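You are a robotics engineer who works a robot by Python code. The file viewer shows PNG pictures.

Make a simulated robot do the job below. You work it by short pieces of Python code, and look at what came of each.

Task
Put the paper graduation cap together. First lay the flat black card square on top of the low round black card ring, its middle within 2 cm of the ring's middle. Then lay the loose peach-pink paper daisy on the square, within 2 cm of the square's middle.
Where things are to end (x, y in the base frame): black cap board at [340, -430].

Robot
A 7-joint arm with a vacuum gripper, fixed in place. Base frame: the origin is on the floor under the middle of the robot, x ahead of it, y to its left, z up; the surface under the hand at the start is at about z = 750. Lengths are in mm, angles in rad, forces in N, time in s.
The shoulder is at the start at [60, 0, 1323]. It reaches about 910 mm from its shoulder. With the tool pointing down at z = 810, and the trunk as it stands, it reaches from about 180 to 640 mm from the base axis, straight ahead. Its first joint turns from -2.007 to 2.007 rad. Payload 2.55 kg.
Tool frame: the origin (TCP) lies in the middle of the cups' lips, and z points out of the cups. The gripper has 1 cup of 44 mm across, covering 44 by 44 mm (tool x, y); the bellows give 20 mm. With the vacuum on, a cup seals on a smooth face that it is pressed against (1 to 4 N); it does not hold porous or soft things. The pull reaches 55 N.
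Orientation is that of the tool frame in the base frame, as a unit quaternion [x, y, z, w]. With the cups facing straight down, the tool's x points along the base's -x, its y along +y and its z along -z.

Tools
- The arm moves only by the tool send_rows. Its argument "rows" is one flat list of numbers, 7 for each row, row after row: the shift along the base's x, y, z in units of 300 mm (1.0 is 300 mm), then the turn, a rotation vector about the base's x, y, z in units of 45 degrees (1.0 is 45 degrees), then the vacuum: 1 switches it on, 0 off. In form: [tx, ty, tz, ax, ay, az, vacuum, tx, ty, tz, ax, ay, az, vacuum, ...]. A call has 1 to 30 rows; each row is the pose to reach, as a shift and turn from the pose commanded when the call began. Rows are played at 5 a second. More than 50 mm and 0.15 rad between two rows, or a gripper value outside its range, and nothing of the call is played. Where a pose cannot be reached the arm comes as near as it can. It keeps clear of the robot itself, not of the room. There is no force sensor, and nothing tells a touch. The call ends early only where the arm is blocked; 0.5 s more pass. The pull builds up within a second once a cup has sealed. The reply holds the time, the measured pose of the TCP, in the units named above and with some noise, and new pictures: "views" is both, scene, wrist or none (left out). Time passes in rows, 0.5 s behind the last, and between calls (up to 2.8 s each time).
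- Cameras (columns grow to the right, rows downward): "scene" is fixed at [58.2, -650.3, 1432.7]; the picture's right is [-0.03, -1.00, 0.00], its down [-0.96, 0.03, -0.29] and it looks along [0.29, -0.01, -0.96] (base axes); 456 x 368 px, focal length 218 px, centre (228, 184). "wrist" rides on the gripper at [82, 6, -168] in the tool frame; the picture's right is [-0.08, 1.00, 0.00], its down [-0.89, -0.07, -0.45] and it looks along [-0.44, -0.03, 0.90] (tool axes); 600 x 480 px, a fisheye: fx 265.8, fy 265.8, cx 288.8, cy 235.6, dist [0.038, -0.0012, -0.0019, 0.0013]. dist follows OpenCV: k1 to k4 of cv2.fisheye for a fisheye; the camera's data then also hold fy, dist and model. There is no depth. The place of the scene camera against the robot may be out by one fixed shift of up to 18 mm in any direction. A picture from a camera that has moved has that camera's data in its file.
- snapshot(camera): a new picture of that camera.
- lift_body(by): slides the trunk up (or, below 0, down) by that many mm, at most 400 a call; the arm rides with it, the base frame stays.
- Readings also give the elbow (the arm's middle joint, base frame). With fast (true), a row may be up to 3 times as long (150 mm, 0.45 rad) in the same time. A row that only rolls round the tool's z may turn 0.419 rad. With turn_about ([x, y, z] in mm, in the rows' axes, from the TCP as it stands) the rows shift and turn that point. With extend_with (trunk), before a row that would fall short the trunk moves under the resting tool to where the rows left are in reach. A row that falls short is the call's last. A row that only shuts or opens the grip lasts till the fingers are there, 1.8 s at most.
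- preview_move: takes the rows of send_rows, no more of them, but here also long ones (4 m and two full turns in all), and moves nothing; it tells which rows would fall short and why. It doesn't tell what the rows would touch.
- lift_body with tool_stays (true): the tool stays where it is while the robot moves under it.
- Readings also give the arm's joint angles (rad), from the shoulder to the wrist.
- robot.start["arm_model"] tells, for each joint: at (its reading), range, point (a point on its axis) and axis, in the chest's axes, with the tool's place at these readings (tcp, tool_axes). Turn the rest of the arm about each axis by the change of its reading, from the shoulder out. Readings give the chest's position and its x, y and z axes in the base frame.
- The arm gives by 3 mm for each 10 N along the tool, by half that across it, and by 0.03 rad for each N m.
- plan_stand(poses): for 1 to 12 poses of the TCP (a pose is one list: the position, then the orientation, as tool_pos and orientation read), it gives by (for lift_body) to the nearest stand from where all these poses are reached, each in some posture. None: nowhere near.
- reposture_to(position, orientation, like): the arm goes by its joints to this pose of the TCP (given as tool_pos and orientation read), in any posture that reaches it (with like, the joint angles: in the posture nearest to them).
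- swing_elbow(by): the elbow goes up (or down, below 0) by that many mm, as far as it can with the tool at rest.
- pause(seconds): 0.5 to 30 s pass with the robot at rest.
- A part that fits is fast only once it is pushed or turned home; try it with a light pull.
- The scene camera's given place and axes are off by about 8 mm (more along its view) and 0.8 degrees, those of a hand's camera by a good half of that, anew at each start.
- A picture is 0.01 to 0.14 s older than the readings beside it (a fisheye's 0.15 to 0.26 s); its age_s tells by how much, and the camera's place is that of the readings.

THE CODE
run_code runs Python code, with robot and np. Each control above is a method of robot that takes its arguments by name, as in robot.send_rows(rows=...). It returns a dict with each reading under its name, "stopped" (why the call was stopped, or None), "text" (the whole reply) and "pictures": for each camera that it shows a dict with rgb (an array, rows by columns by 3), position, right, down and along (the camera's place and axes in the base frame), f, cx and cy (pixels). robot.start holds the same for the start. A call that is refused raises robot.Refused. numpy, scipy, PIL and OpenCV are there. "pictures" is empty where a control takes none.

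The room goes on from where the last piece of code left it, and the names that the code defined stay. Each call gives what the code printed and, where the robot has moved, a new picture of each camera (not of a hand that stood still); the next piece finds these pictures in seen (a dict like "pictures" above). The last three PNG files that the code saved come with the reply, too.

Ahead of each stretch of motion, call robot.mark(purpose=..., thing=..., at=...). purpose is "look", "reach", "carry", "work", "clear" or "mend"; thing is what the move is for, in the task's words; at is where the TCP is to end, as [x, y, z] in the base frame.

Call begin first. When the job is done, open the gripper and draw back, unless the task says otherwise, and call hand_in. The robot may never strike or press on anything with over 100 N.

Request:
begin()

```text
The code runs in /workdir/runs/start0.
t: 0.0
tool_pos: [199.1, -442.6, 942.5]
orientation: [-0.001, 1.0, 0.0, 0.0]
joint angles: [1.264, 0.801, 0.321, 1.477, 0.0, 0.543, -1.264]
elbow: [143.4, -257.7, 1469.6]
trunk travel left (down, up): [-875.0, 115.0]
chest position: [0.2, -0.5, 1322.2]
chest axes: [[1.0, 0.0, 0.0001], [0.0, 1.0, 0.0009], [-0.0001, -0.0009, 1.0]]
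at 0 s; pictures: scene, wrist
```

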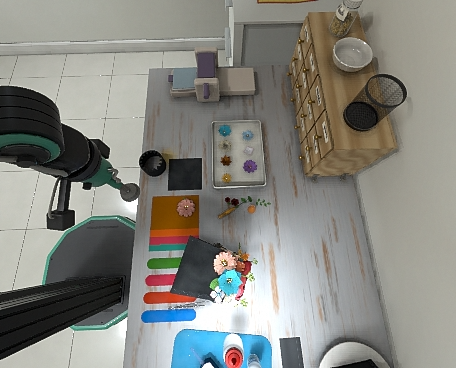

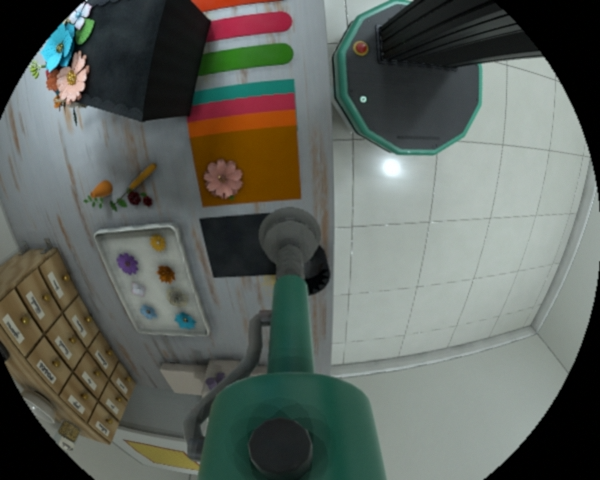

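```python
import numpy as np, cv2
from PIL import Image
s=robot.start
print({k:v for k,v in s.items() if k not in('pictures',)})
for n,p in s['pictures'].items():
    print(n,{k:v for k,v in p.items() if k!='rgb'})
def crop(rgb,x0,y0,x1,y1,sc,fn,gamma=1.0):
    a=rgb[y0:y1,x0:x1].astype(np.float32)/255
    a=(a**gamma*255).astype(np.uint8)
    a=cv2.resize(a,None,fx=sc,fy=sc,interpolation=cv2.INTER_CUBIC)
    Image.fromarray(a).save(fn)
crop(s['pictures']['scene']['rgb'],110,110,280,280,6,'a.png',0.7)
crop(s['pictures']['wrist']['rgb'],170,130,370,330,5,'b.png',0.7)
```

```text
{'stopped': None, 'text': 't: 0.0\ntool_pos: [199.1, -442.6, 942.5]\norientation: [-0.001, 1.0, 0.0, 0.0]\njoint angles: [1.264, 0.801, 0.321, 1.477, 0.0, 0.543, -1.264]\nelbow: [143.4, -257.7, 1469.6]\ntrunk travel left (down, up): [-875.0, 115.0]\nchest position: [0.2, -0.5, 1322.2]\nchest axes: [[1.0, 0.0, 0.0001], [0.0, 1.0, 0.0009], [-0.0001, -0.0009, 1.0]]', 't': 0.0, 'tool_pos': [199.1, -442.6, 942.5], 'orientation': [-0.001, 1.0, 0.0, 0.0], 'joint angles': [1.264, 0.801, 0.321, 1.477, 0.0, 0.543, -1.264], 'elbow': [143.4, -257.7, 1469.6], 'trunk travel left (down, up)': [-875.0, 115.0], 'chest position': [0.2, -0.5, 1322.2], 'chest axes': [[1.0, 0.0, 0.0001], [0.0, 1.0, 0.0009], [-0.0001, -0.0009, 1.0]], 'arm_model': {'at': [1.26432, 0.80076, 0.32166, 1.47585, -0.00017, 0.54332, -1.26414], 'range': [[-1.95477, 1.95477], [-0.31416, 2.70526], [-0.45379, 1.65806], [0.03491, 2.56563], [-2.86234, 2.86234], [-2.00713, 0.95993], [-3.00197, 3.00197]], 'point': [[60.1, 1.1, -99.8], [60.1, 1.2, 0.2], [94.1, -106.1, 109.5], [141.4, -255.6, 145.4], [166.5, -334.7, 77.3], [200.0, -440.9, -106.6], [200.0, -441.0, -176.6]], 'axis': [[-0.0001, -0.0009, -1.0], [0.9534, 0.3018, -0.0004], [0.9534, 0.3018, -0.0004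], [0.9534, 0.3018, -0.0004], [0.1559, -0.4937, -0.8556], [0.9533, 0.3019, -0.0005], [-0.0002, -0.001, -1.0]], 'slides': [False, False, False, False, False, False, False], 'tcp': [200.0, -441.2, -379.6], 'tool_axes': [[-1.0, -0.0001, 0.0002], [-0.0001, 1.0, -0.001], [-0.0002, -0.001, -1.0]]}}
scene {'position': array([  58.2, -650.3, 1432.7]), 'right': array([-0.0279, -0.9996,  0.    ]), 'down': array([-0.9571,  0.0267, -0.2886]), 'along': array([ 0.2885, -0.008 , -0.9574]), 'f': 217.5, 'cx': 228.0, 'cy': 184.0, 'age_s': 0.078}
wrist {'position': array([ 117.8, -435. , 1110.6]), 'right': array([0.0787, 0.9969, 0.0015]), 'down': array([ 0.8919, -0.0711,  0.4467]), 'along': array([ 0.4453, -0.0339, -0.8947]), 'f': 265.8, 'cx': 288.8, 'cy': 235.6, 'fy': 265.8, 'dist': array([ 0.038 , -0.0012, -0.0019,  0.0013]), 'model': 'fisheye', 'age_s': 0.21}
at 0 s; pictures: a.png, b.png
```

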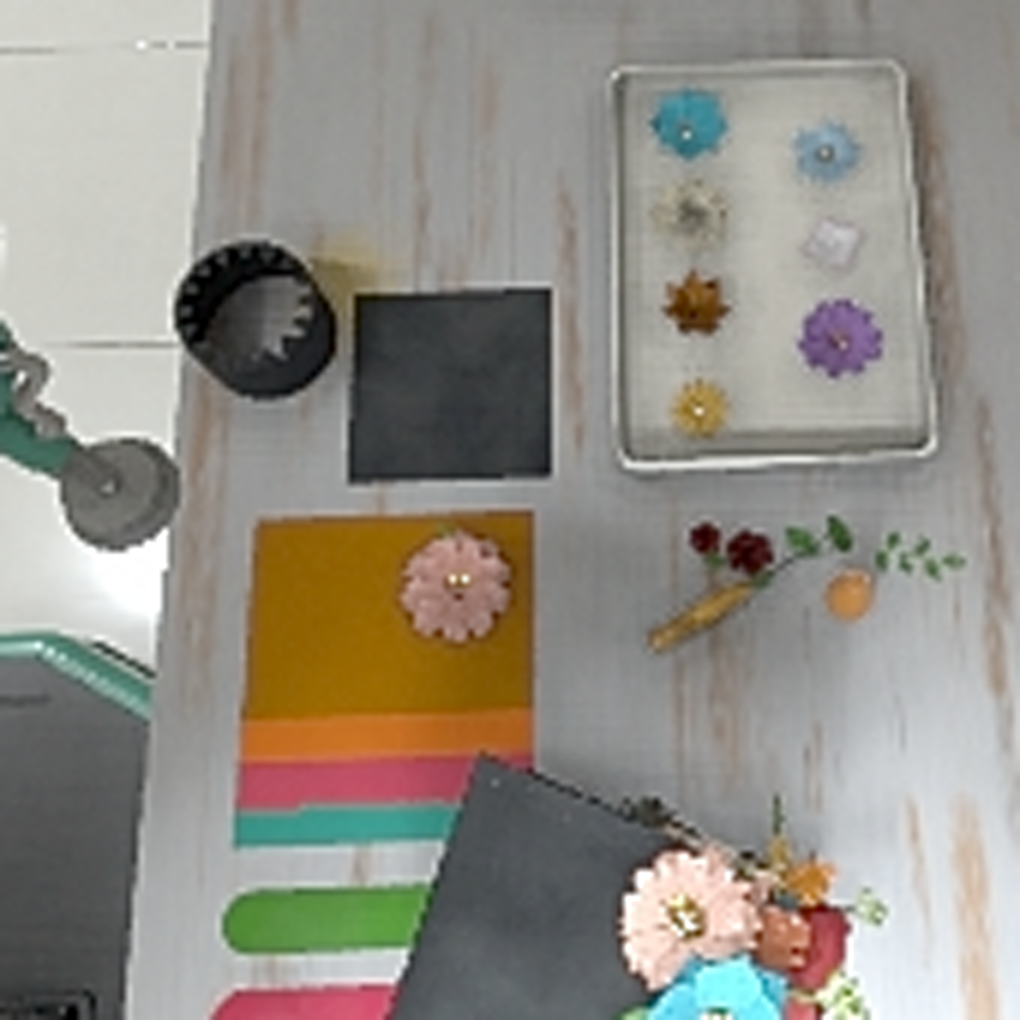

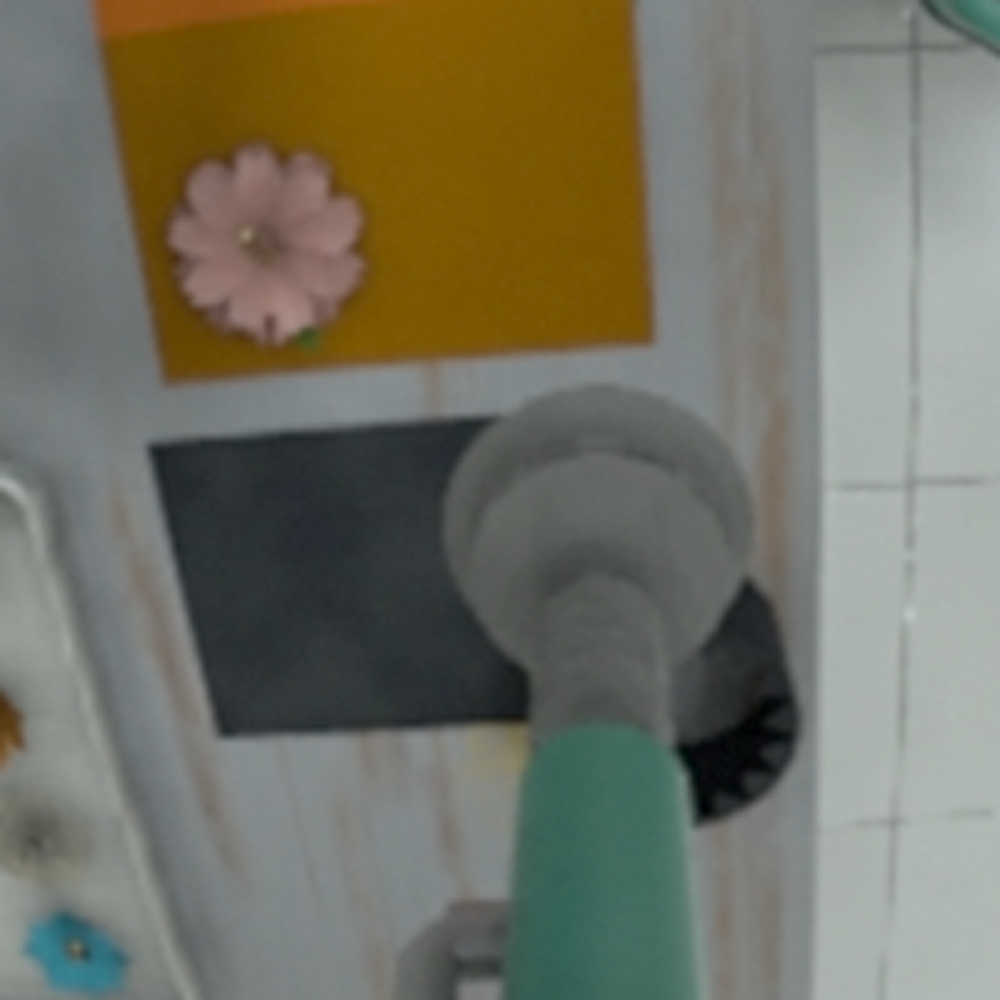

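```python
def ray(p,u,v):
    if p.get('model')=='fisheye':
        K=np.array([[p['f'],0,p['cx']],[0,p['fy'],p['cy']],[0,0,1.]])
        x=(u-p['cx'])/p['f']; y=(v-p['cy'])/p['fy']
        td=np.hypot(x,y); th=td; k=p['dist']
        for _ in range(20):
            th=td/(1+k[0]*th**2+k[1]*th**4+k[2]*th**6+k[3]*th**8)
        sc=np.sin(th)/max(td,1e-9)
        d=x*sc*p['right']+y*sc*p['down']+np.cos(th)*p['along']
    else:
        d=(u-p['cx'])/p['f']*p['right']+(v-p['cy'])/p['f']*p['down']+p['along']
    return np.array(p['position'],float),d/np.linalg.norm(d)
def bp(p,u,v,z):
    o,d=ray(p,u,v); return o+d*(z-o[2])/d[2]
def proj(p,P):
    P=np.atleast_2d(np.array(P,float))-p['position']
    x=P@p['right'];y=P@p['down'];z=P@p['along']
    if p.get('model')=='fisheye':
        r=np.hypot(x,y);th=np.arctan2(r,z);k=p['dist']
        td=th*(1+k[0]*th**2+k[1]*th**4+k[2]*th**6+k[3]*th**8)
        return np.c_[p['cx']+p['f']*td*x/r,p['cy']+p['fy']*td*y/r]
    return np.c_[p['cx']+p['f']*x/z,p['cy']+p['f']*y/z]
def tri(rs):
    A=np.zeros((3,3));b=np.zeros(3)
    for o,d in rs:
        M=np.eye(3)-np.outer(d,d);A+=M;b+=M@o
    X=np.linalg.solve(A,b)
    return X,[np.linalg.norm(np.cross(X-o,d)) for o,d in rs]
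S0=s['pictures']['scene'];W0=s['pictures']['wrist']
def sa(x,y):return 110+(x+.5)/6-.5,110+(y+.5)/6-.5
def wb(x,y):return 170+(x+.5)/5-.5,130+(y+.5)/5-.5
np.set_printoptions(precision=1,suppress=True)
pairs={'sq near-right':((552,476),(149,444)),'sq far-right':((552,288),(219,738)),'sheet fr':((534,511),(165,384)),'sheet fl':((257,520),(655,343)),'daisy':((458,583),(250,238))}
for k,(a,b) in pairs.items():
    print(k,tri([ray(S0,*sa(*a)),ray(W0,*wb(*b))]),bp(S0,*sa(*a),750),bp(W0,*wb(*b),750))
for a in [(355,295),(348,483)]: print(bp(S0,*sa(*a),750))
for z in (750,780,790,800,810):print(z,bp(S0,*sa(245,308),z),bp(S0,*sa(268,335),z))
print('cup',proj(S0,s['tool_pos']),sa(120,494),proj(W0,s['tool_pos']),wb(598,525))
crop(S0['rgb'],130,140,180,190,18,'a.png',0.5)
crop(S0['rgb'],165,188,205,228,20,'b.png',0.9)
crop(W0['rgb'],195,150,255,210,15,'c.png',0.7)
```

```text
sq near-right (array([ 245.2, -571.9,  774.7]), [np.float64(2.4788622449932802), np.float64(2.4788622449933455)]) [ 249.6 -569.6  750. ] [ 257.4 -581.8  750. ]
sq far-right (array([ 348.4, -572. ,  776.1]), [np.float64(0.3518135639235528), np.float64(0.35181356392362395)]) [ 360.3 -568.8  750. ] [ 365.9 -582.8  750. ]
sheet fr (array([ 226.9, -562.8,  775.8]), [np.float64(3.0555605036998568), np.float64(3.055560503699759)]) [ 230.3 -560.   750. ] [ 238.8 -572.5  750. ]
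sheet fl (array([ 218.7, -429. ,  803.1]), [np.float64(2.554433810075002), np.float64(2.554433810074992)]) [ 229.5 -411.3  750. ] [ 239.2 -427.2  750. ]
daisy (array([ 186.8, -527.4,  789. ]), [np.float64(2.2715587510942754), np.float64(2.271558751094407)]) [ 192.2 -520.2  750. ] [ 197.8 -538.7  750. ]
[ 359.1 -457.3  750. ]
[ 248.8 -459.1  750. ]
750 [ 352.9 -395.6  750. ] [ 336.1 -409.7  750. ]
780 [ 339.9 -406.8  780. ] [ 323.9 -420.3  780. ]
790 [ 335.6 -410.5  790. ] [ 319.9 -423.8  790. ]
800 [ 331.3 -414.3  800. ] [ 315.8 -427.4  800. ]
810 [ 327. -418.  810.] [ 311.7 -430.9  810. ]
cup [[137.5 189.2]] (129.58333333333334, 191.91666666666669) [[286.8 232.7]] (289.2, 234.6)
at 0 s; pictures: a.png, b.png, c.png
```

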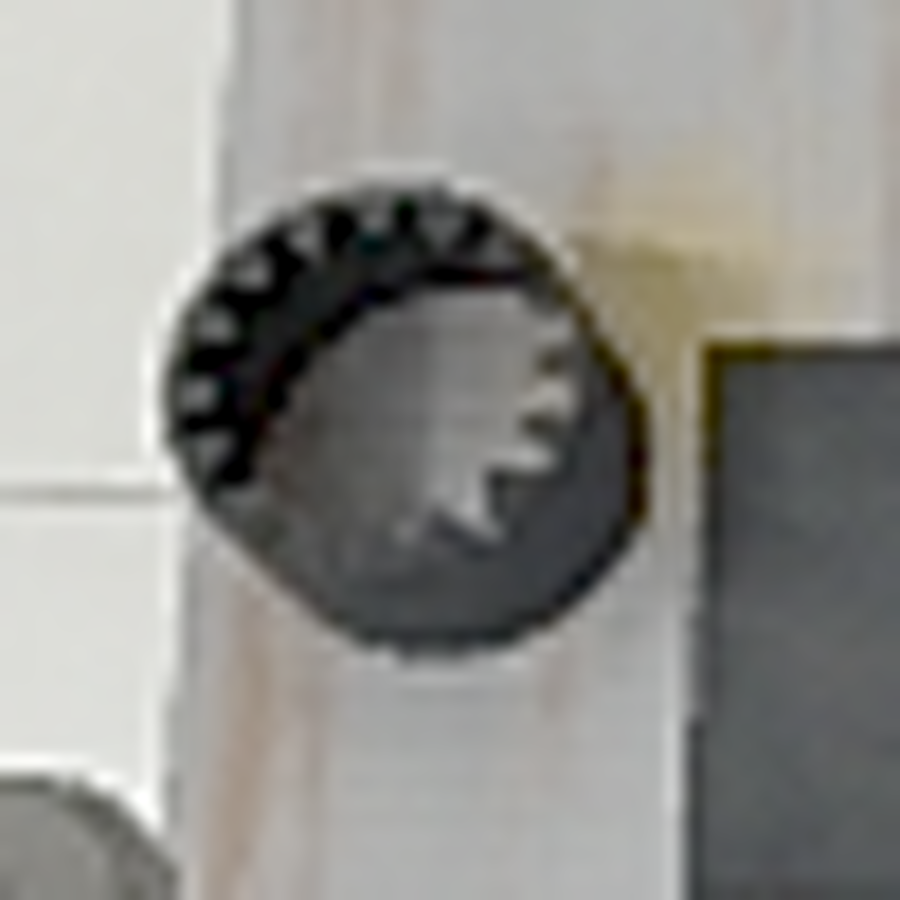

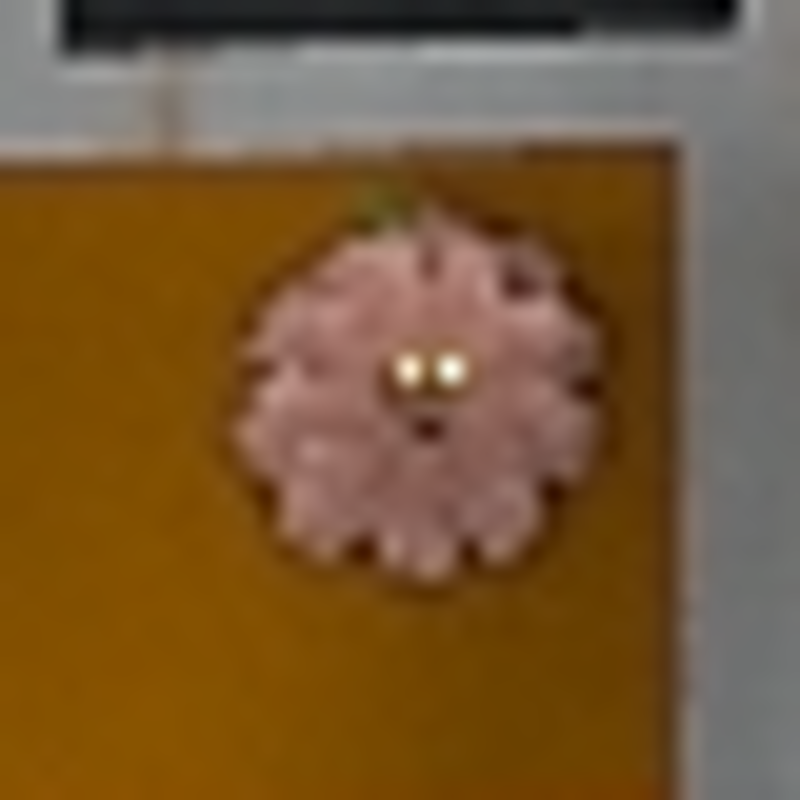

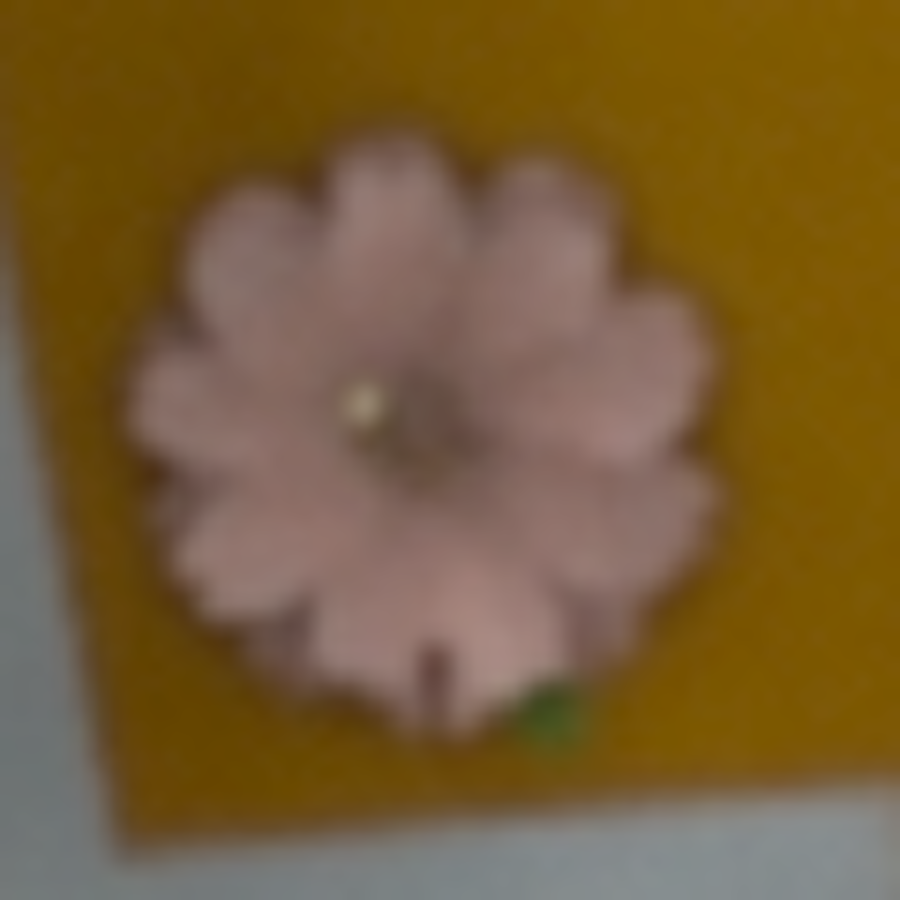

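```python
q=[0,1,0,0]
print(robot.plan_stand(poses=[[311,-527,745]+q,[311,-527,850]+q,[340,-430,790]+q,[340,-430,900]+q,[197,-538,750]+q,[197,-538,850]+q]))
cur=np.array(s['tool_pos'])
def rows_for(pts,cur,vac):
    r=[]
    for p in pts: r+=list((np.array(p)-cur)/300)+[0,0,0,vac]
    return [float(x) for x in r]
print(robot.preview_move(rows=rows_for([[311,-527,830],[311,-527,745],[311,-527,830],[340,-430,830],[340,-430,785],[340,-430,850],[197,-538,830],[197,-538,750]],cur,0))['text'])
crop(S0['rgb'],140,215,270,320,8,'a.png',0.7)
crop(W0['rgb'],20,0,250,150,4,'b.png',0.6)
crop(W0['rgb'],280,230,350,310,12,'c.png',0.5)
```

```text
{'stopped': None, 'text': 'by: None', 'by': None, 'pictures': {}}
would fall short: row 2, 3 (row 2: joint 6 at its end (1 is at the shoulder); short by 59.0 mm and 0.0 rad; another posture of the arm reaches the last pose; with extend_with the robot looks for a place from which the rows are in reach)
at 0 s; pictures: scene, wrist, a.png, b.png, c.png
```

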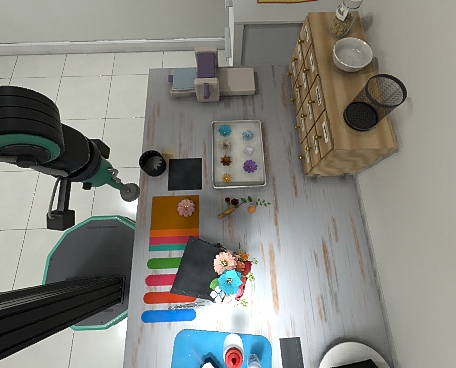

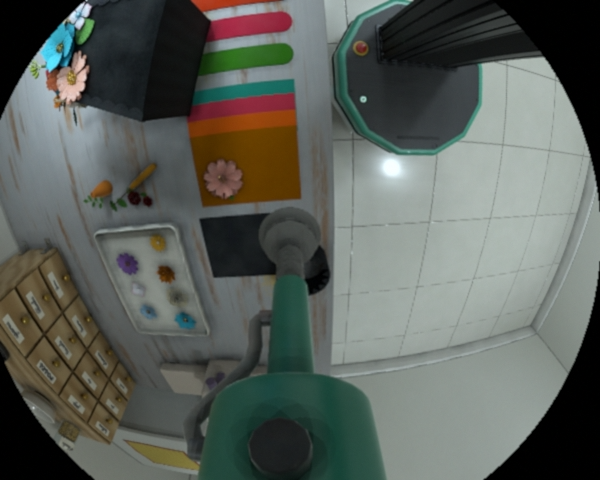

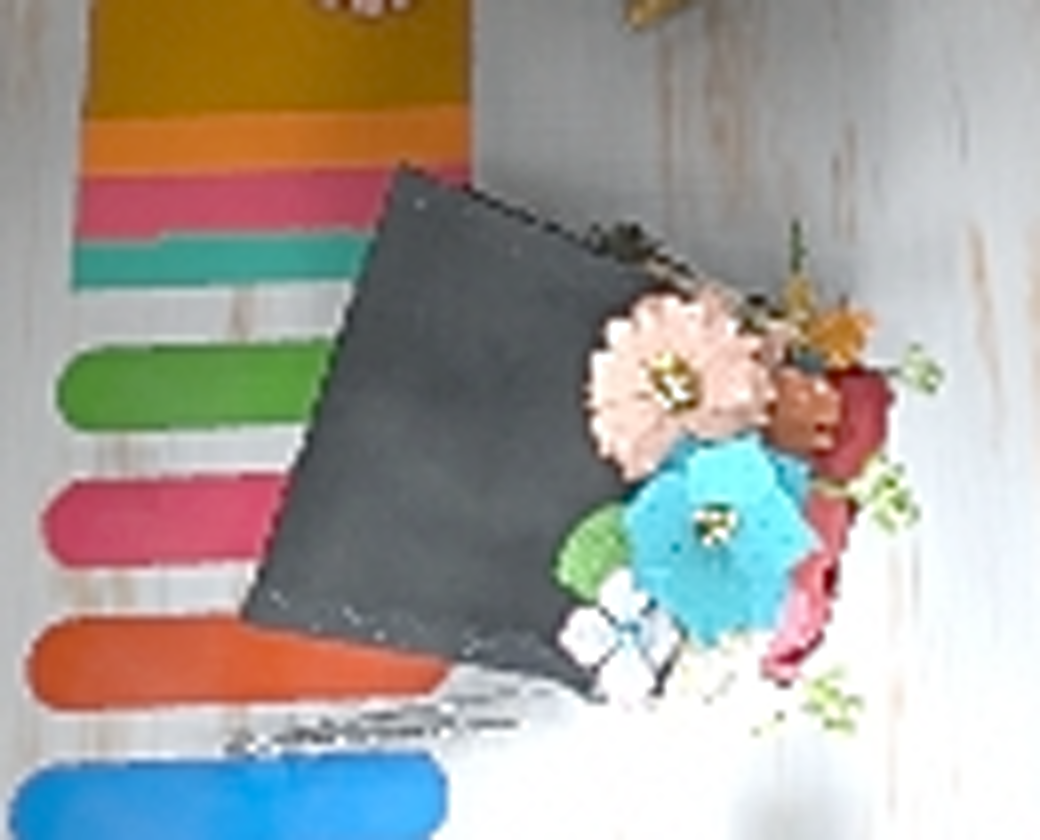

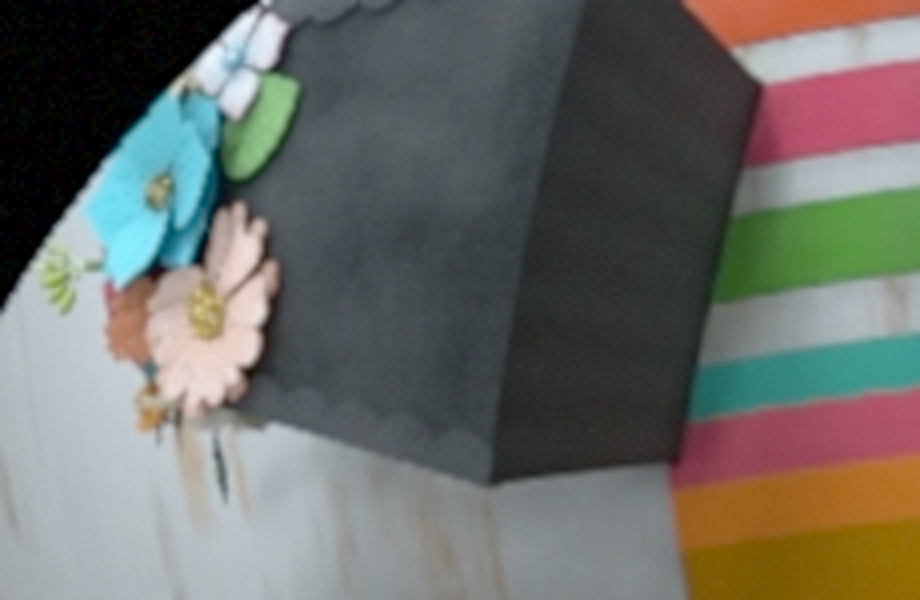

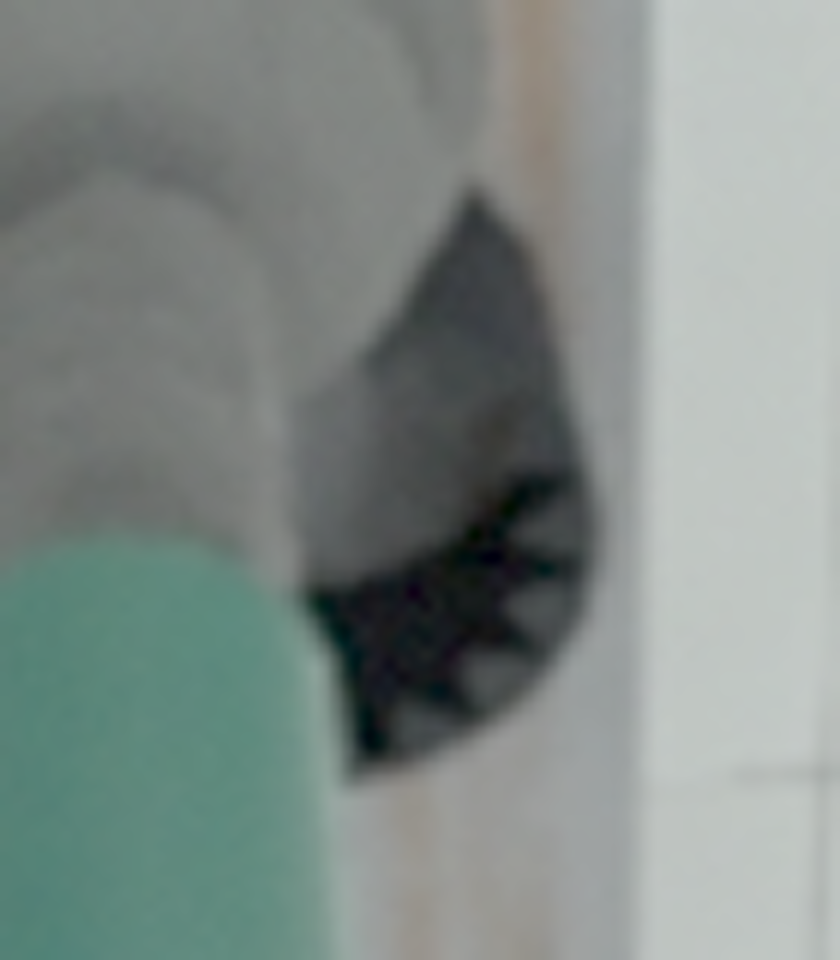

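```python
for P in ([311,-527,745],[311,-527,760],[311,-527,850],[300,-515,745],[340,-430,790],[340,-430,900],[197,-538,750],[197,-538,850]):
    print(P,robot.plan_stand(poses=[P+q])['text'], '|', robot.preview_move(rows=rows_for([P],cur,0))['text'])
from scipy.spatial.transform import Rotation as R
am=s['arm_model']
def fk(qs):
    pts=[np.array(p) for p in am['point']];axs=[np.array(a)/np.linalg.norm(a) for a in am['axis']]
    Rm=np.eye(3);t=np.zeros(3);out=[]
    for i in range(7):
        out.append(Rm@pts[i]+t)
        Ri=R.from_rotvec(axs[i]*(qs[i]-am['at'][i])).as_matrix()
        t=t+Rm@(pts[i]-Ri@pts[i]);Rm=Rm@Ri
    return Rm@np.array(am['tcp'])+t,Rm@np.array(am['tool_axes']).T,out
from scipy.optimize import least_squares
rng=np.array(am['range'])
def ik(P,Rt,cz,q0):
    def f(qs):
        p,Rm,_=fk(qs)
        return np.r_[p+np.array([0.2,-0.5,cz])-P,300*R.from_matrix(Rm@Rt.T).as_rotvec(),0.05*(qs-q0)]
    r=least_squares(f,np.clip(q0,rng[:,0]+1e-3,rng[:,1]-1e-3),bounds=(rng[:,0],rng[:,1]))
    return r.x,np.linalg.norm(r.fun[:6])
Rd=np.diag([-1.,1,-1])
np.set_printoptions(precision=2,suppress=True)
for cz in (1322,1280,1240,1200,1150,1100,1050):
    for P in ([311,-527,742],[311,-527,850]):
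        x,e=ik(np.array(P),Rd,cz,np.array(am['at']));print(cz,P,x,round(e,1),fk(x)[2][3]+[0,0,cz])
```

```text
[311, -527, 745] by: -200.0 | would fall short: row 1 (row 1: joint 6 at its end (1 is at the shoulder); short by 32.0 mm and 0.0 rad; the last pose is in reach with the trunk moved by -100.0 mm; with extend_with the robot looks for a place from which the rows are in reach)
[311, -527, 760] by: -200.0 | would fall short: row 1 (row 1: joint 6 at its end (1 is at the shoulder); short by 23.0 mm and 0.0 rad; the last pose is in reach with the trunk moved by -50.0 mm; with extend_with the robot looks for a place from which the rows are in reach)
[311, -527, 850] by: -100.0 | every row is in reach
[300, -515, 745] by: -200.0 | would fall short: row 1 (row 1: the arm would meet the robot's body; short by 16.0 mm and 0.0 rad; the last pose is in reach with the trunk moved by -150.0 mm; with extend_with the robot looks for a place from which the rows are in reach)
[340, -430, 790] by: -200.0 | every row is in reach
[340, -430, 900] by: -100.0 | every row is in reach
[197, -538, 750] by: -300.0 | every row is in reach
[197, -538, 850] by: -200.0 | every row is in reach
1322 [311, -527, 742] [ 1.13  2.06 -0.22  0.34  0.    0.93 -1.13] 18.8 [ 180.22 -251.8  1172.1 ]
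1322 [311, -527, 850] [ 1.13  1.56 -0.    0.69  0.    0.9  -1.13] 0.0 [ 194.94 -282.71 1291.65]
1280 [311, -527, 742] [ 1.13  1.94 -0.22  0.45  0.    0.96 -1.13] 5.1 [ 187.13 -266.33 1165.04]
1280 [311, -527, 850] [ 1.13  1.4   0.04  0.8   0.    0.9  -1.13] 0.0 [ 195.11 -283.03 1292.23]
1240 [311, -527, 742] [ 1.13  1.69 -0.05  0.59  0.    0.92 -1.13] 0.0 [ 193.18 -279.03 1176.94]
1240 [311, -527, 850] [ 1.13  1.28  0.06  0.88  0.    0.92 -1.13] 0.0 [ 193.56 -279.77 1286.33]
1200 [311, -527, 742] [ 1.13  1.5   0.02  0.73  0.    0.9  -1.13] 0.0 [ 195.27 -283.39 1184.85]
1200 [311, -527, 850] [ 1.13  1.18  0.07  0.94  0.    0.96 -1.13] 0.0 [ 191.   -274.36 1275.9 ]
1150 [311, -527, 742] [ 1.13  1.33  0.06  0.85  0.    0.91 -1.13] 0.0 [ 194.41 -281.56 1181.61]
1150 [311, -527, 850] [ 1.13  1.19 -0.22  1.2   0.    0.96 -1.13] 5.9 [ 186.54 -264.95 1269.13]
1100 [311, -527, 742] [ 1.13  1.2   0.07  0.93  0.    0.95 -1.13] 0.0 [ 191.58 -275.57 1170.31]
1100 [311, -527, 850] [ 1.13  1.06 -0.22  1.3   0.    0.96 -1.13] 17.1 [ 178.8  -248.64 1256.6 ]
1050 [311, -527, 742] [ 1.13  1.21 -0.22  1.18  0.    0.96 -1.13] 4.4 [ 187.62 -267.22 1162.7 ]
1050 [311, -527, 850] [ 1.13  0.93 -0.22  1.38  0.    0.96 -1.13] 30.9 [ 169.71 -229.49 1239.24]
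at 0 s; pictures: scene, wrist
```

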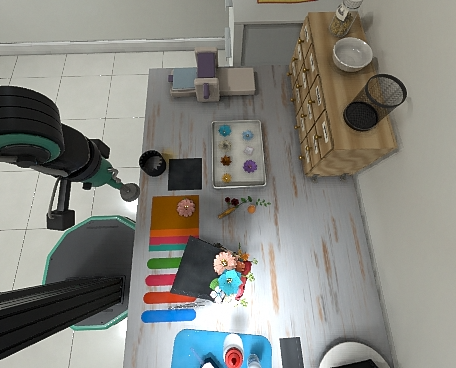

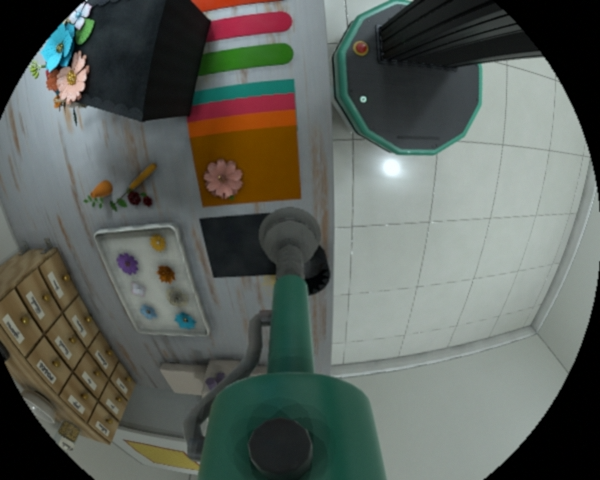

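```python
for cz in (1230,1212,1195):
    for P in ([311,-527,738],[311,-527,835],[340,-430,780],[340,-430,870],[197,-538,745],[197,-538,835]):
        x,e=ik(np.array(P),Rd,cz,np.array(am['at']));print(cz,P,x,round(e,1))
print(tri([ray(S0,140+402/8,215+163/8),ray(W0,20+492/4,484/4)]), bp(W0,20+676/4,462/4,750))
print(robot.plan_stand(poses=[[311,-527,742]+q,[311,-527,820]+q,[340,-430,790]+q,[340,-430,850]+q,[197,-538,750]+q,[197,-538,830]+q])['text'])
```

```text
1230 [311, -527, 738] [ 1.13  1.65 -0.04  0.61  0.    0.92 -1.13] 0.0
1230 [311, -527, 835] [ 1.13  1.29  0.06  0.87  0.    0.92 -1.13] 0.0
1230 [340, -430, 780] [ 0.99  1.14  0.24  1.16  0.    0.61 -1.  ] 0.0
1230 [340, -430, 870] [ 0.99  0.91  0.23  1.3   0.    0.71 -1.  ] 0.0
1230 [197, -538, 745] [ 1.32  1.42  0.1   0.86  0.    0.75 -1.32] 0.0
1230 [197, -538, 835] [ 1.32  1.15  0.15  1.05  0.    0.8  -1.32] 0.0
1212 [311, -527, 738] [ 1.13  1.56 -0.    0.68  0.    0.9  -1.13] 0.0
1212 [311, -527, 835] [ 1.13  1.24  0.07  0.9   0.    0.93 -1.13] 0.0
1212 [340, -430, 780] [ 0.99  1.09  0.24  1.19  0.    0.62 -1.  ] 0.0
1212 [340, -430, 870] [ 0.99  0.87  0.23  1.32  0.    0.73 -1.  ] 0.0
1212 [197, -538, 745] [ 1.32  1.36  0.12  0.91  0.    0.76 -1.32] 0.0
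1212 [197, -538, 835] [ 1.32  1.11  0.15  1.07  0.    0.82 -1.32] 0.0
1195 [311, -527, 738] [ 1.13  1.49  0.02  0.73  0.    0.89 -1.13] 0.0
1195 [311, -527, 835] [ 1.13  1.2   0.07  0.92  0.    0.95 -1.13] 0.0
1195 [340, -430, 780] [ 0.99  1.04  0.24  1.22  0.    0.64 -1.  ] 0.0
1195 [340, -430, 870] [ 0.99  0.83  0.22  1.33  0.    0.76 -1.  ] 0.0
1195 [197, -538, 745] [ 1.32  1.31  0.13  0.95  0.    0.76 -1.32] 0.0
1195 [197, -538, 835] [ 1.32  1.07  0.15  1.09  0.    0.84 -1.32] 0.0
(array([ 100.29, -560.18,  888.95]), [np.float64(6.489147992601755), np.float64(6.4891479926017395)]) [ 105.81 -568.76  750.  ]
by: None
at 0 s; pictures: scene, wrist
```

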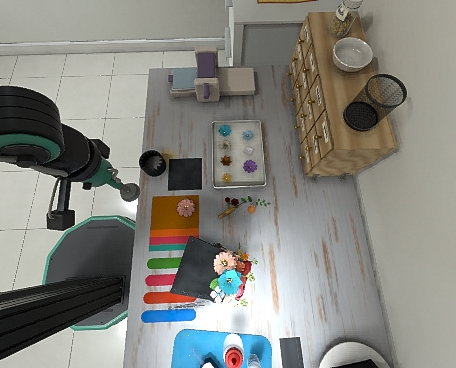

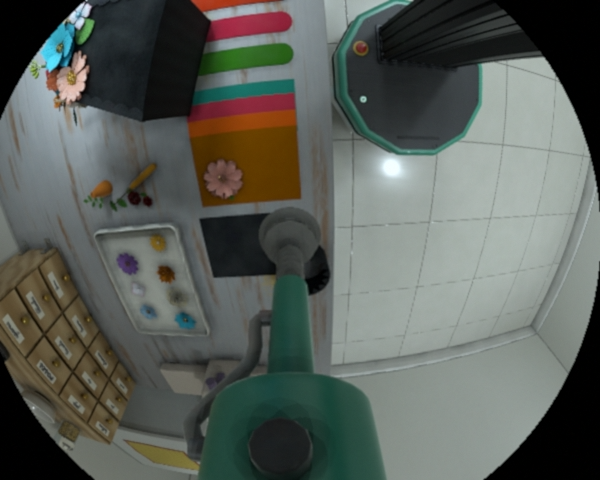

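```python
robot.mark(purpose="reach",thing="flat black card square",at=[311,-527,750])
r=robot.lift_body(by=-110);print(r['text'])
a=robot.snapshot(camera='wrist');W1=a['pictures']['wrist'];print(a['text'])
b=robot.snapshot(camera='scene');S1=b['pictures']['scene']
crop(W1['rgb'],150,130,400,380,4,'a.png',0.6)
print(robot.preview_move(rows=rows_for([[311,-527,810],[311,-527,742]],np.array(a['tool_pos']),0))['text'])
```

```text
t: 1.9
tool_pos: [199.8, -442.9, 832.7]
orientation: [-0.001, 1.0, 0.001, 0.0]
joint angles: [1.264, 0.798, 0.33, 1.471, 0.0, 0.545, -1.265]
elbow: [143.6, -257.3, 1360.3]
trunk travel left (down, up): [-765.0, 225.0]
chest position: [0.0, -2.2, 1215.0]
chest axes: [[1.0, 0.0, 0.0001], [0.0, 1.0, 0.0008], [-0.0001, -0.0008, 1.0]]
taken
Traceback (most recent call last):
  File "code6", line 7, in <module>
    print(robot.preview_move(rows=rows_for([[311,-527,810],[311,-527,742]],np.array(a['tool_pos']),0))['text'])
                                                                                    ~^^^^^^^^^^^^
KeyError: 'tool_pos'
at 2 s; pictures: scene, wrist, a.png
```

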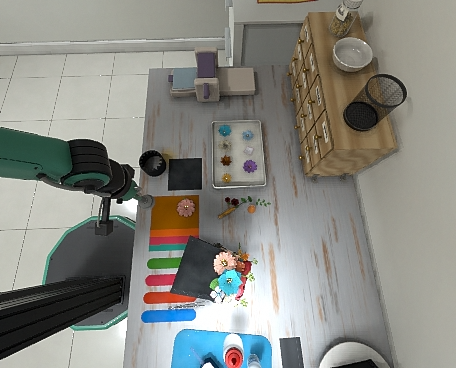

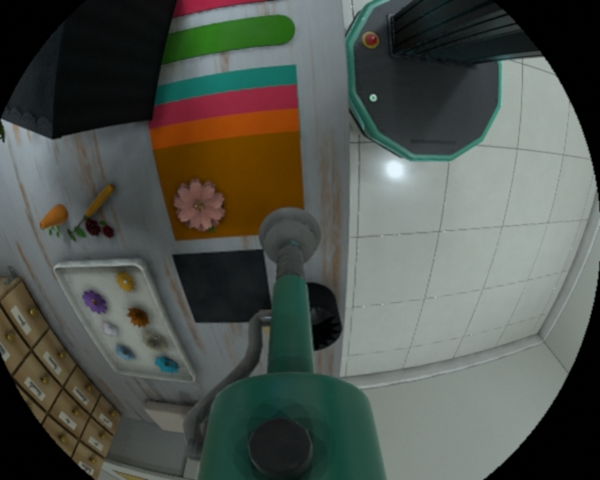

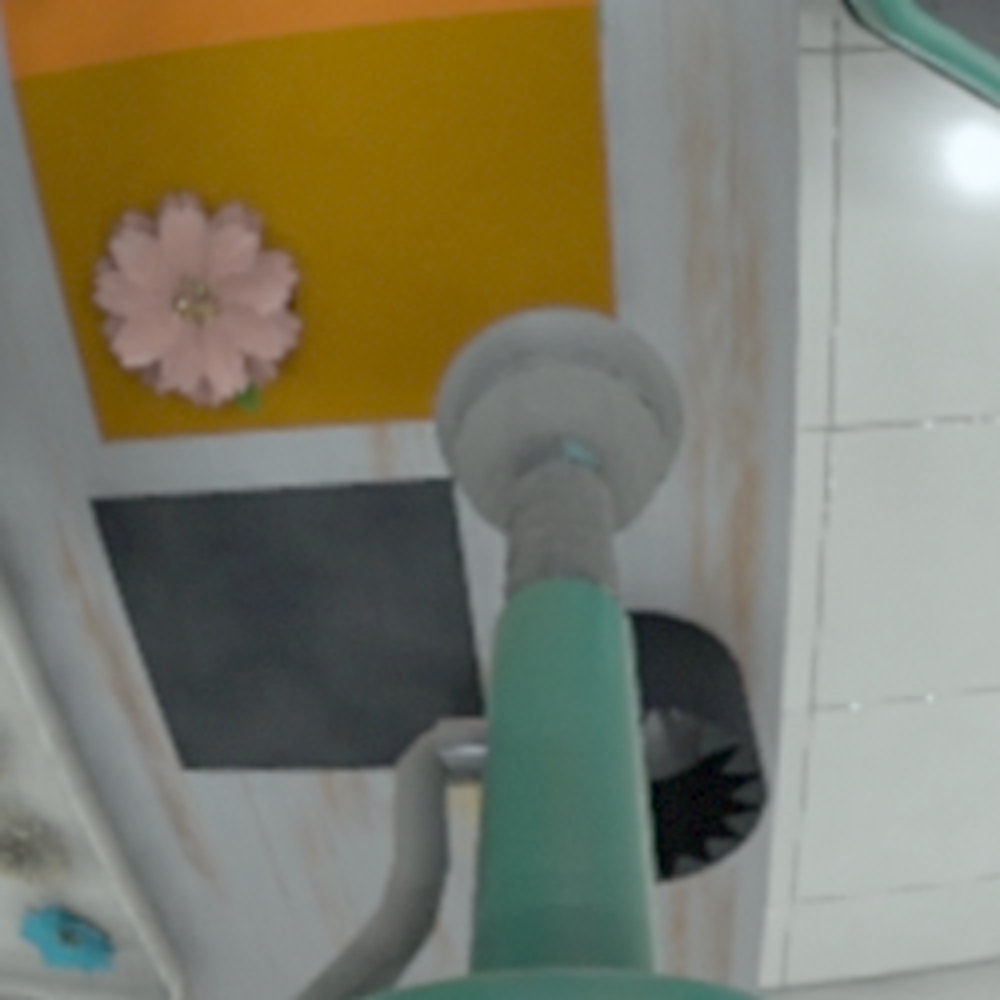

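```python
cur=np.array(r['tool_pos'])
def w1(x,y):return 150+(x+.5)/4-.5,130+(y+.5)/4-.5
print(W0['position'],W1['position'],W1['along'],W1['right'])
for k,a,b in [('sq1',wb(149,444),w1(90,499)),('sq2',wb(219,738),w1(184,769)),('sheet',wb(165,384),w1(103,441)),('daisy',wb(255,242),w1(195,302)),('box',(20+492/4,484/4),(53,138.5)),('boxb',(20+676/4,462/4),(152,120))]:
    print(k,tri([ray(W0,*a),ray(W1,*b)]),bp(W0,*a,750),bp(W1,*b,750))
print(bp(W1,*w1(453,478),750))
print(robot.preview_move(rows=rows_for([[311,-527,810],[311,-527,742]],cur,0))['text'])
```

```text
[ 117.8 -435.  1110.6] [ 117.6 -436.4 1001.1] [ 0.44 -0.03 -0.9 ] [0.08 1.   0.  ]
sq1 (array([ 257.2 , -583.03,  748.54]), [np.float64(0.9979164395777768), np.float64(0.9979164395776791)]) [ 257.37 -581.76  750.  ] [ 255.65 -582.85  750.  ]
sq2 (array([ 369.77, -585.94,  743.87]), [np.float64(0.7608047459662967), np.float64(0.7608047459661967)]) [ 365.95 -582.78  750.  ] [ 363.38 -583.02  750.  ]
sheet (array([ 238.88, -573.78,  747.95]), [np.float64(0.7444819728848102), np.float64(0.7444819728848058)]) [ 238.76 -572.51  750.  ] [ 237.34 -573.15  750.  ]
daisy (array([ 200.44, -538.13,  746.04]), [np.float64(0.57604406680406), np.float64(0.5760440668040274)]) [ 199.12 -537.4   750.  ] [ 199.57 -536.17  750.  ]
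box (array([ 106.42, -563.54,  885.06]), [np.float64(0.06274115924946609), np.float64(0.06274115924945327)]) [  99.71 -640.52  750.  ] [  93.28 -711.51  750.  ]
boxb (array([ 105.85, -568.33,  751.16]), [np.float64(0.009416078253913118), np.float64(0.009416078253935775)]) [ 105.81 -568.76  750.  ] [ 105.81 -568.95  750.  ]
[ 256.23 -475.01  750.  ]
every row is in reach
at 2 s; pictures: scene, wrist
```

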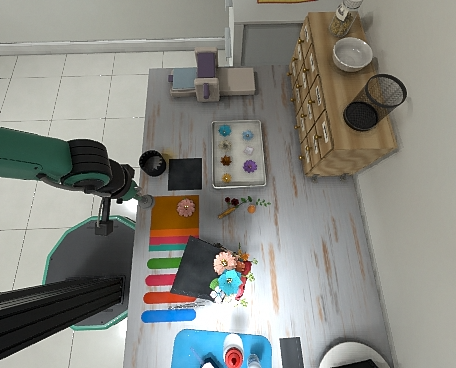

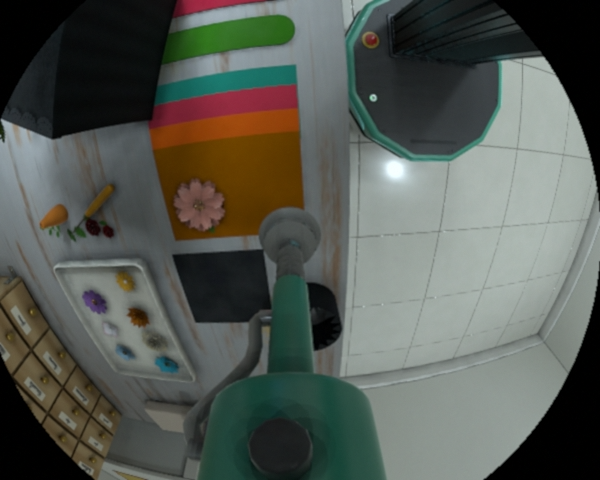

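```python
def smooth(n):
    t=np.arange(1,n+1)/n
    return 0.5-0.5*np.cos(np.pi*t)
def send(pts,vac,yaws=None,views='both'):
    global cur
    rows=[]
    for i,p in enumerate(pts):
        v=vac[i] if hasattr(vac,'__len__') else vac
        y=0 if yaws is None else yaws[i]/45
        rows+=[float(x) for x in (np.array(p)-cur)/300]+[0,0,float(y),v]
    r=robot.send_rows(rows=rows,views=views)
    cur=np.array(pts[-1],float)
    print(r['text'],r['stopped'])
    return r
def bez(ctrl,n):
    out=[]
    for t in smooth(n):
        c=[np.array(x,float) for x in ctrl]
        while len(c)>1:c=[c[i]*(1-t)+c[i+1]*t for i in range(len(c)-1)]
        out.append(c[0])
    return out
robot.mark(purpose="reach",thing="flat black card square",at=[309,-530,750])
r=send(bez([cur,[300,-523,830],[309,-530,795]],9),0)
W2=robot.snapshot(camera='wrist')['pictures']['wrist'];S2=robot.snapshot(camera='scene')['pictures']['scene'];T2=np.array(r['tool_pos'])
crop(W2['rgb'],180,120,480,370,4,'a.png',0.5)
```

```text
t: 4.9
tool_pos: [309.0, -529.1, 794.7]
orientation: [-0.001, 1.0, 0.001, 0.0]
joint angles: [1.131, 1.346, 0.084, 0.81, 0.0, 0.904, -1.131]
elbow: [194.7, -283.9, 1237.0]
joints allow a turn about the tool's z of: [4.014, -1.745]
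trunk travel left (down, up): [-765.0, 225.0]
chest position: [0.4, -0.8, 1214.2]
chest axes: [[1.0, 0.0, -0.0004], [0.0, 1.0, 0.0013], [0.0004, -0.0013, 1.0]] None
at 5 s; pictures: scene, wrist, a.png
```

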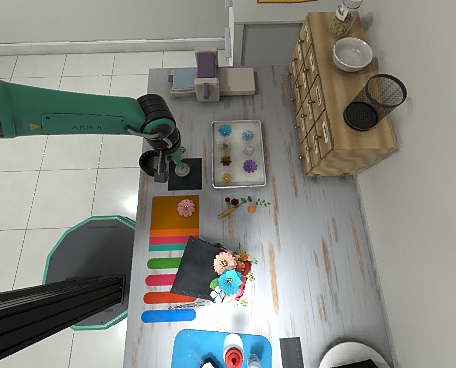

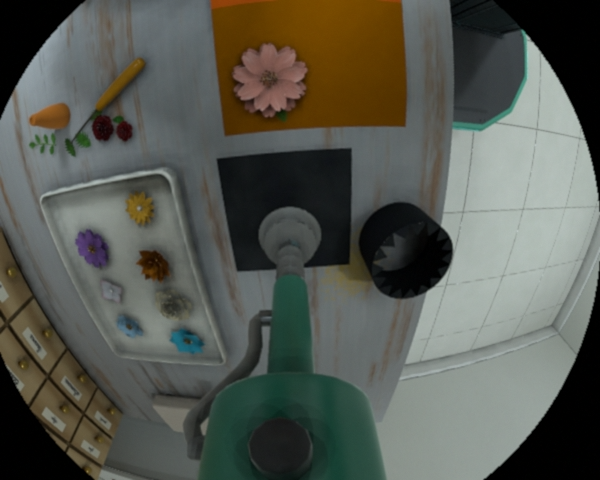

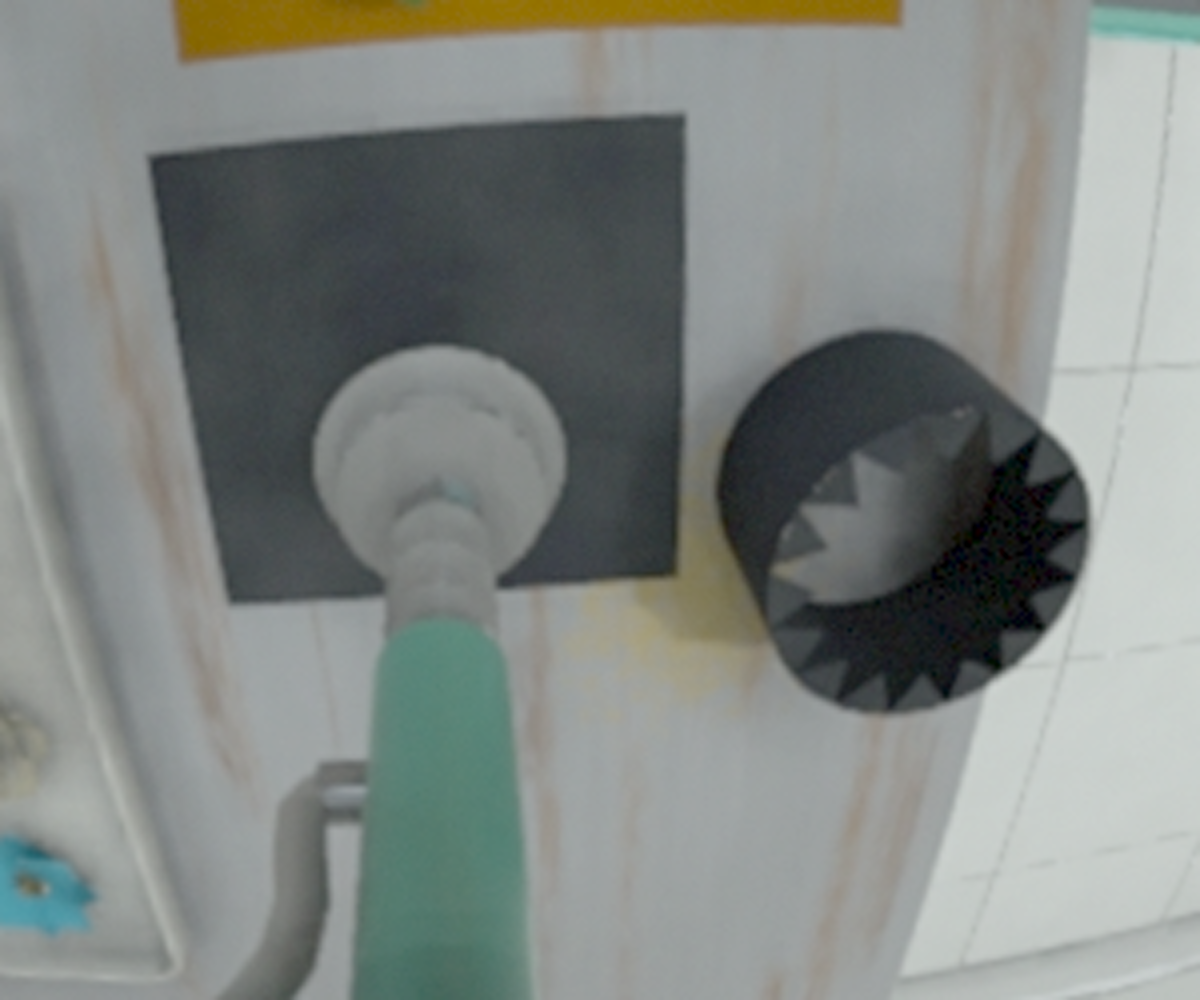

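```python
def w2(x,y):return 180+(x+.5)/4-.5,120+(y+.5)/4-.5
sq=[(149,156),(686,113),(677,576),(229,604)]
C=np.array([bp(W2,*w2(*c),750.5) for c in sq]);print(C,C.mean(0))
for k,a,b,c in [('sq1',wb(149,444),w1(90,499),w2(149,156)),('sq2',wb(219,738),w1(184,769),w2(229,604)),('sheet',wb(165,384),w1(103,441),w2(181,62)),('daisy',wb(255,242),w1(195,302),(268,78))]:
    print(k,tri([ray(W0,*a),ray(W1,*b),ray(W2,*c)]))
print(tri([ray(W1,*w1(453,478)),ray(W2,*w2(686,113))]))
top=[(768,600),(775,555),(812,490),(855,450),(915,418),(975,404),(1040,428),(1080,475),(1090,530),(1080,580),(1045,630),(1000,673),(945,703),(885,713),(830,700),(785,660)]
bot=[(718,490),(728,440),(760,390),(805,352),(850,334),(890,330),(920,336),(830,604),(880,596),(930,570)]
def circ(P):
    A=np.c_[2*P[:,0],2*P[:,1],np.ones(len(P))];b=(P[:,:2]**2).sum(1);x=np.linalg.lstsq(A,b,rcond=None)[0]
    rr=np.sqrt(x[2]+x[0]**2+x[1]**2);return x[:2],rr,np.std(np.hypot(P[:,0]-x[0],P[:,1]-x[1]))
print('bot',circ(np.array([bp(W2,*w2(*c),750) for c in bot])))
for z in (785,790,795,800,805,810):print(z,circ(np.array([bp(W2,*w2(*c),z) for c in top])))
print(proj(W2,T2),w2(440,460))
crop(W2['rgb'],220,30,320,130,9,'a.png',0.8)
```

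```text
[[ 258.44 -583.46  750.5 ]
 [ 258.61 -474.58  750.5 ]
 [ 367.56 -475.36  750.5 ]
 [ 366.73 -583.97  750.5 ]] [ 312.83 -529.34  750.5 ]
sq1 (array([ 259.1 , -585.01,  744.64]), [np.float64(1.0844953052543342), np.float64(1.0676465313950776), np.float64(0.21040385265963188)])
sq2 (array([ 371.  , -586.37,  742.85]), [np.float64(0.6115872005465154), np.float64(1.0254349349628322), np.float64(0.6746941434558067)])
sheet (array([ 240.47, -575.53,  744.2 ]), [np.float64(0.8121544127606234), np.float64(0.8373299351498572), np.float64(0.16363391629834634)])
daisy (array([ 199.31, -536.31,  750.59]), [np.float64(0.9612308050754597), np.float64(0.3583569845821211), np.float64(0.6086920785351937)])
(array([ 258.32, -474.7 ,  747.67]), [np.float64(0.9999390839358266), np.float64(0.9999390839359431)])
bot (array([ 344.31, -429.98]), np.float64(36.333966630358816), np.float64(0.13171224139147328))
785 (array([ 349.98, -425.33]), np.float64(38.11564461941411), np.float64(0.3883182027991239))
790 (array([ 346.55, -428.06]), np.float64(37.046781898730785), np.float64(0.37742874113903707))
795 (array([ 343.11, -430.8 ]), np.float64(35.97791917805333), np.float64(0.3665392794789154))
800 (array([ 339.68, -433.54]), np.float64(34.90905645737603), np.float64(0.3556498178188142))
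805 (array([ 336.25, -436.27]), np.float64(33.840193736694175), np.float64(0.344760356158731))
810 (array([ 332.82, -439.01]), np.float64(32.77133101601753), np.float64(0.3338708944986146))
[[288.47 233.05]] (289.625, 234.625)
at 5 s; pictures: a.png
```

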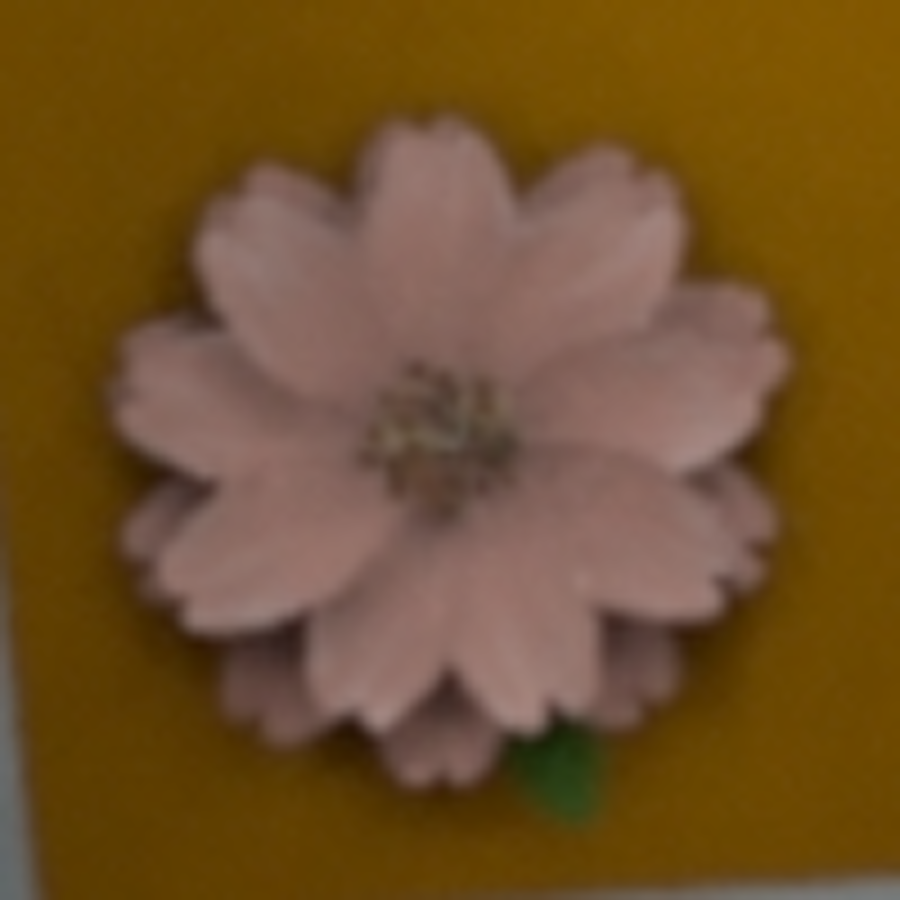

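```python
robot.mark(purpose="reach",thing="flat black card square",at=[311,-530,743])
pts=[[309.5,-530,787],[310.5,-530,773],[311,-530,760],[311,-530,752],[311,-530,746],[311,-530,743]]
r=send(pts,[0,0,0,1,1,1])
W3=robot.snapshot(camera='wrist')['pictures']['wrist']
crop(W3['rgb'],180,120,480,370,4,'a.png',0.5)
```

```text
t: 6.3
tool_pos: [310.1, -527.8, 750.2]
orientation: [-0.001, 1.0, -0.002, -0.001]
joint angles: [1.126, 1.531, 0.038, 0.653, -0.003, 0.92, -1.124]
elbow: [194.9, -281.7, 1186.4]
joints allow a turn about the tool's z of: [4.014, -1.745]
trunk travel left (down, up): [-765.0, 225.0]
chest position: [-2.3, 4.1, 1214.1]
chest axes: [[1.0, 0.0, 0.0019], [0.0, 1.0, -0.0026], [-0.0019, 0.0026, 1.0]] None
at 6 s; pictures: scene, wrist, a.png
```

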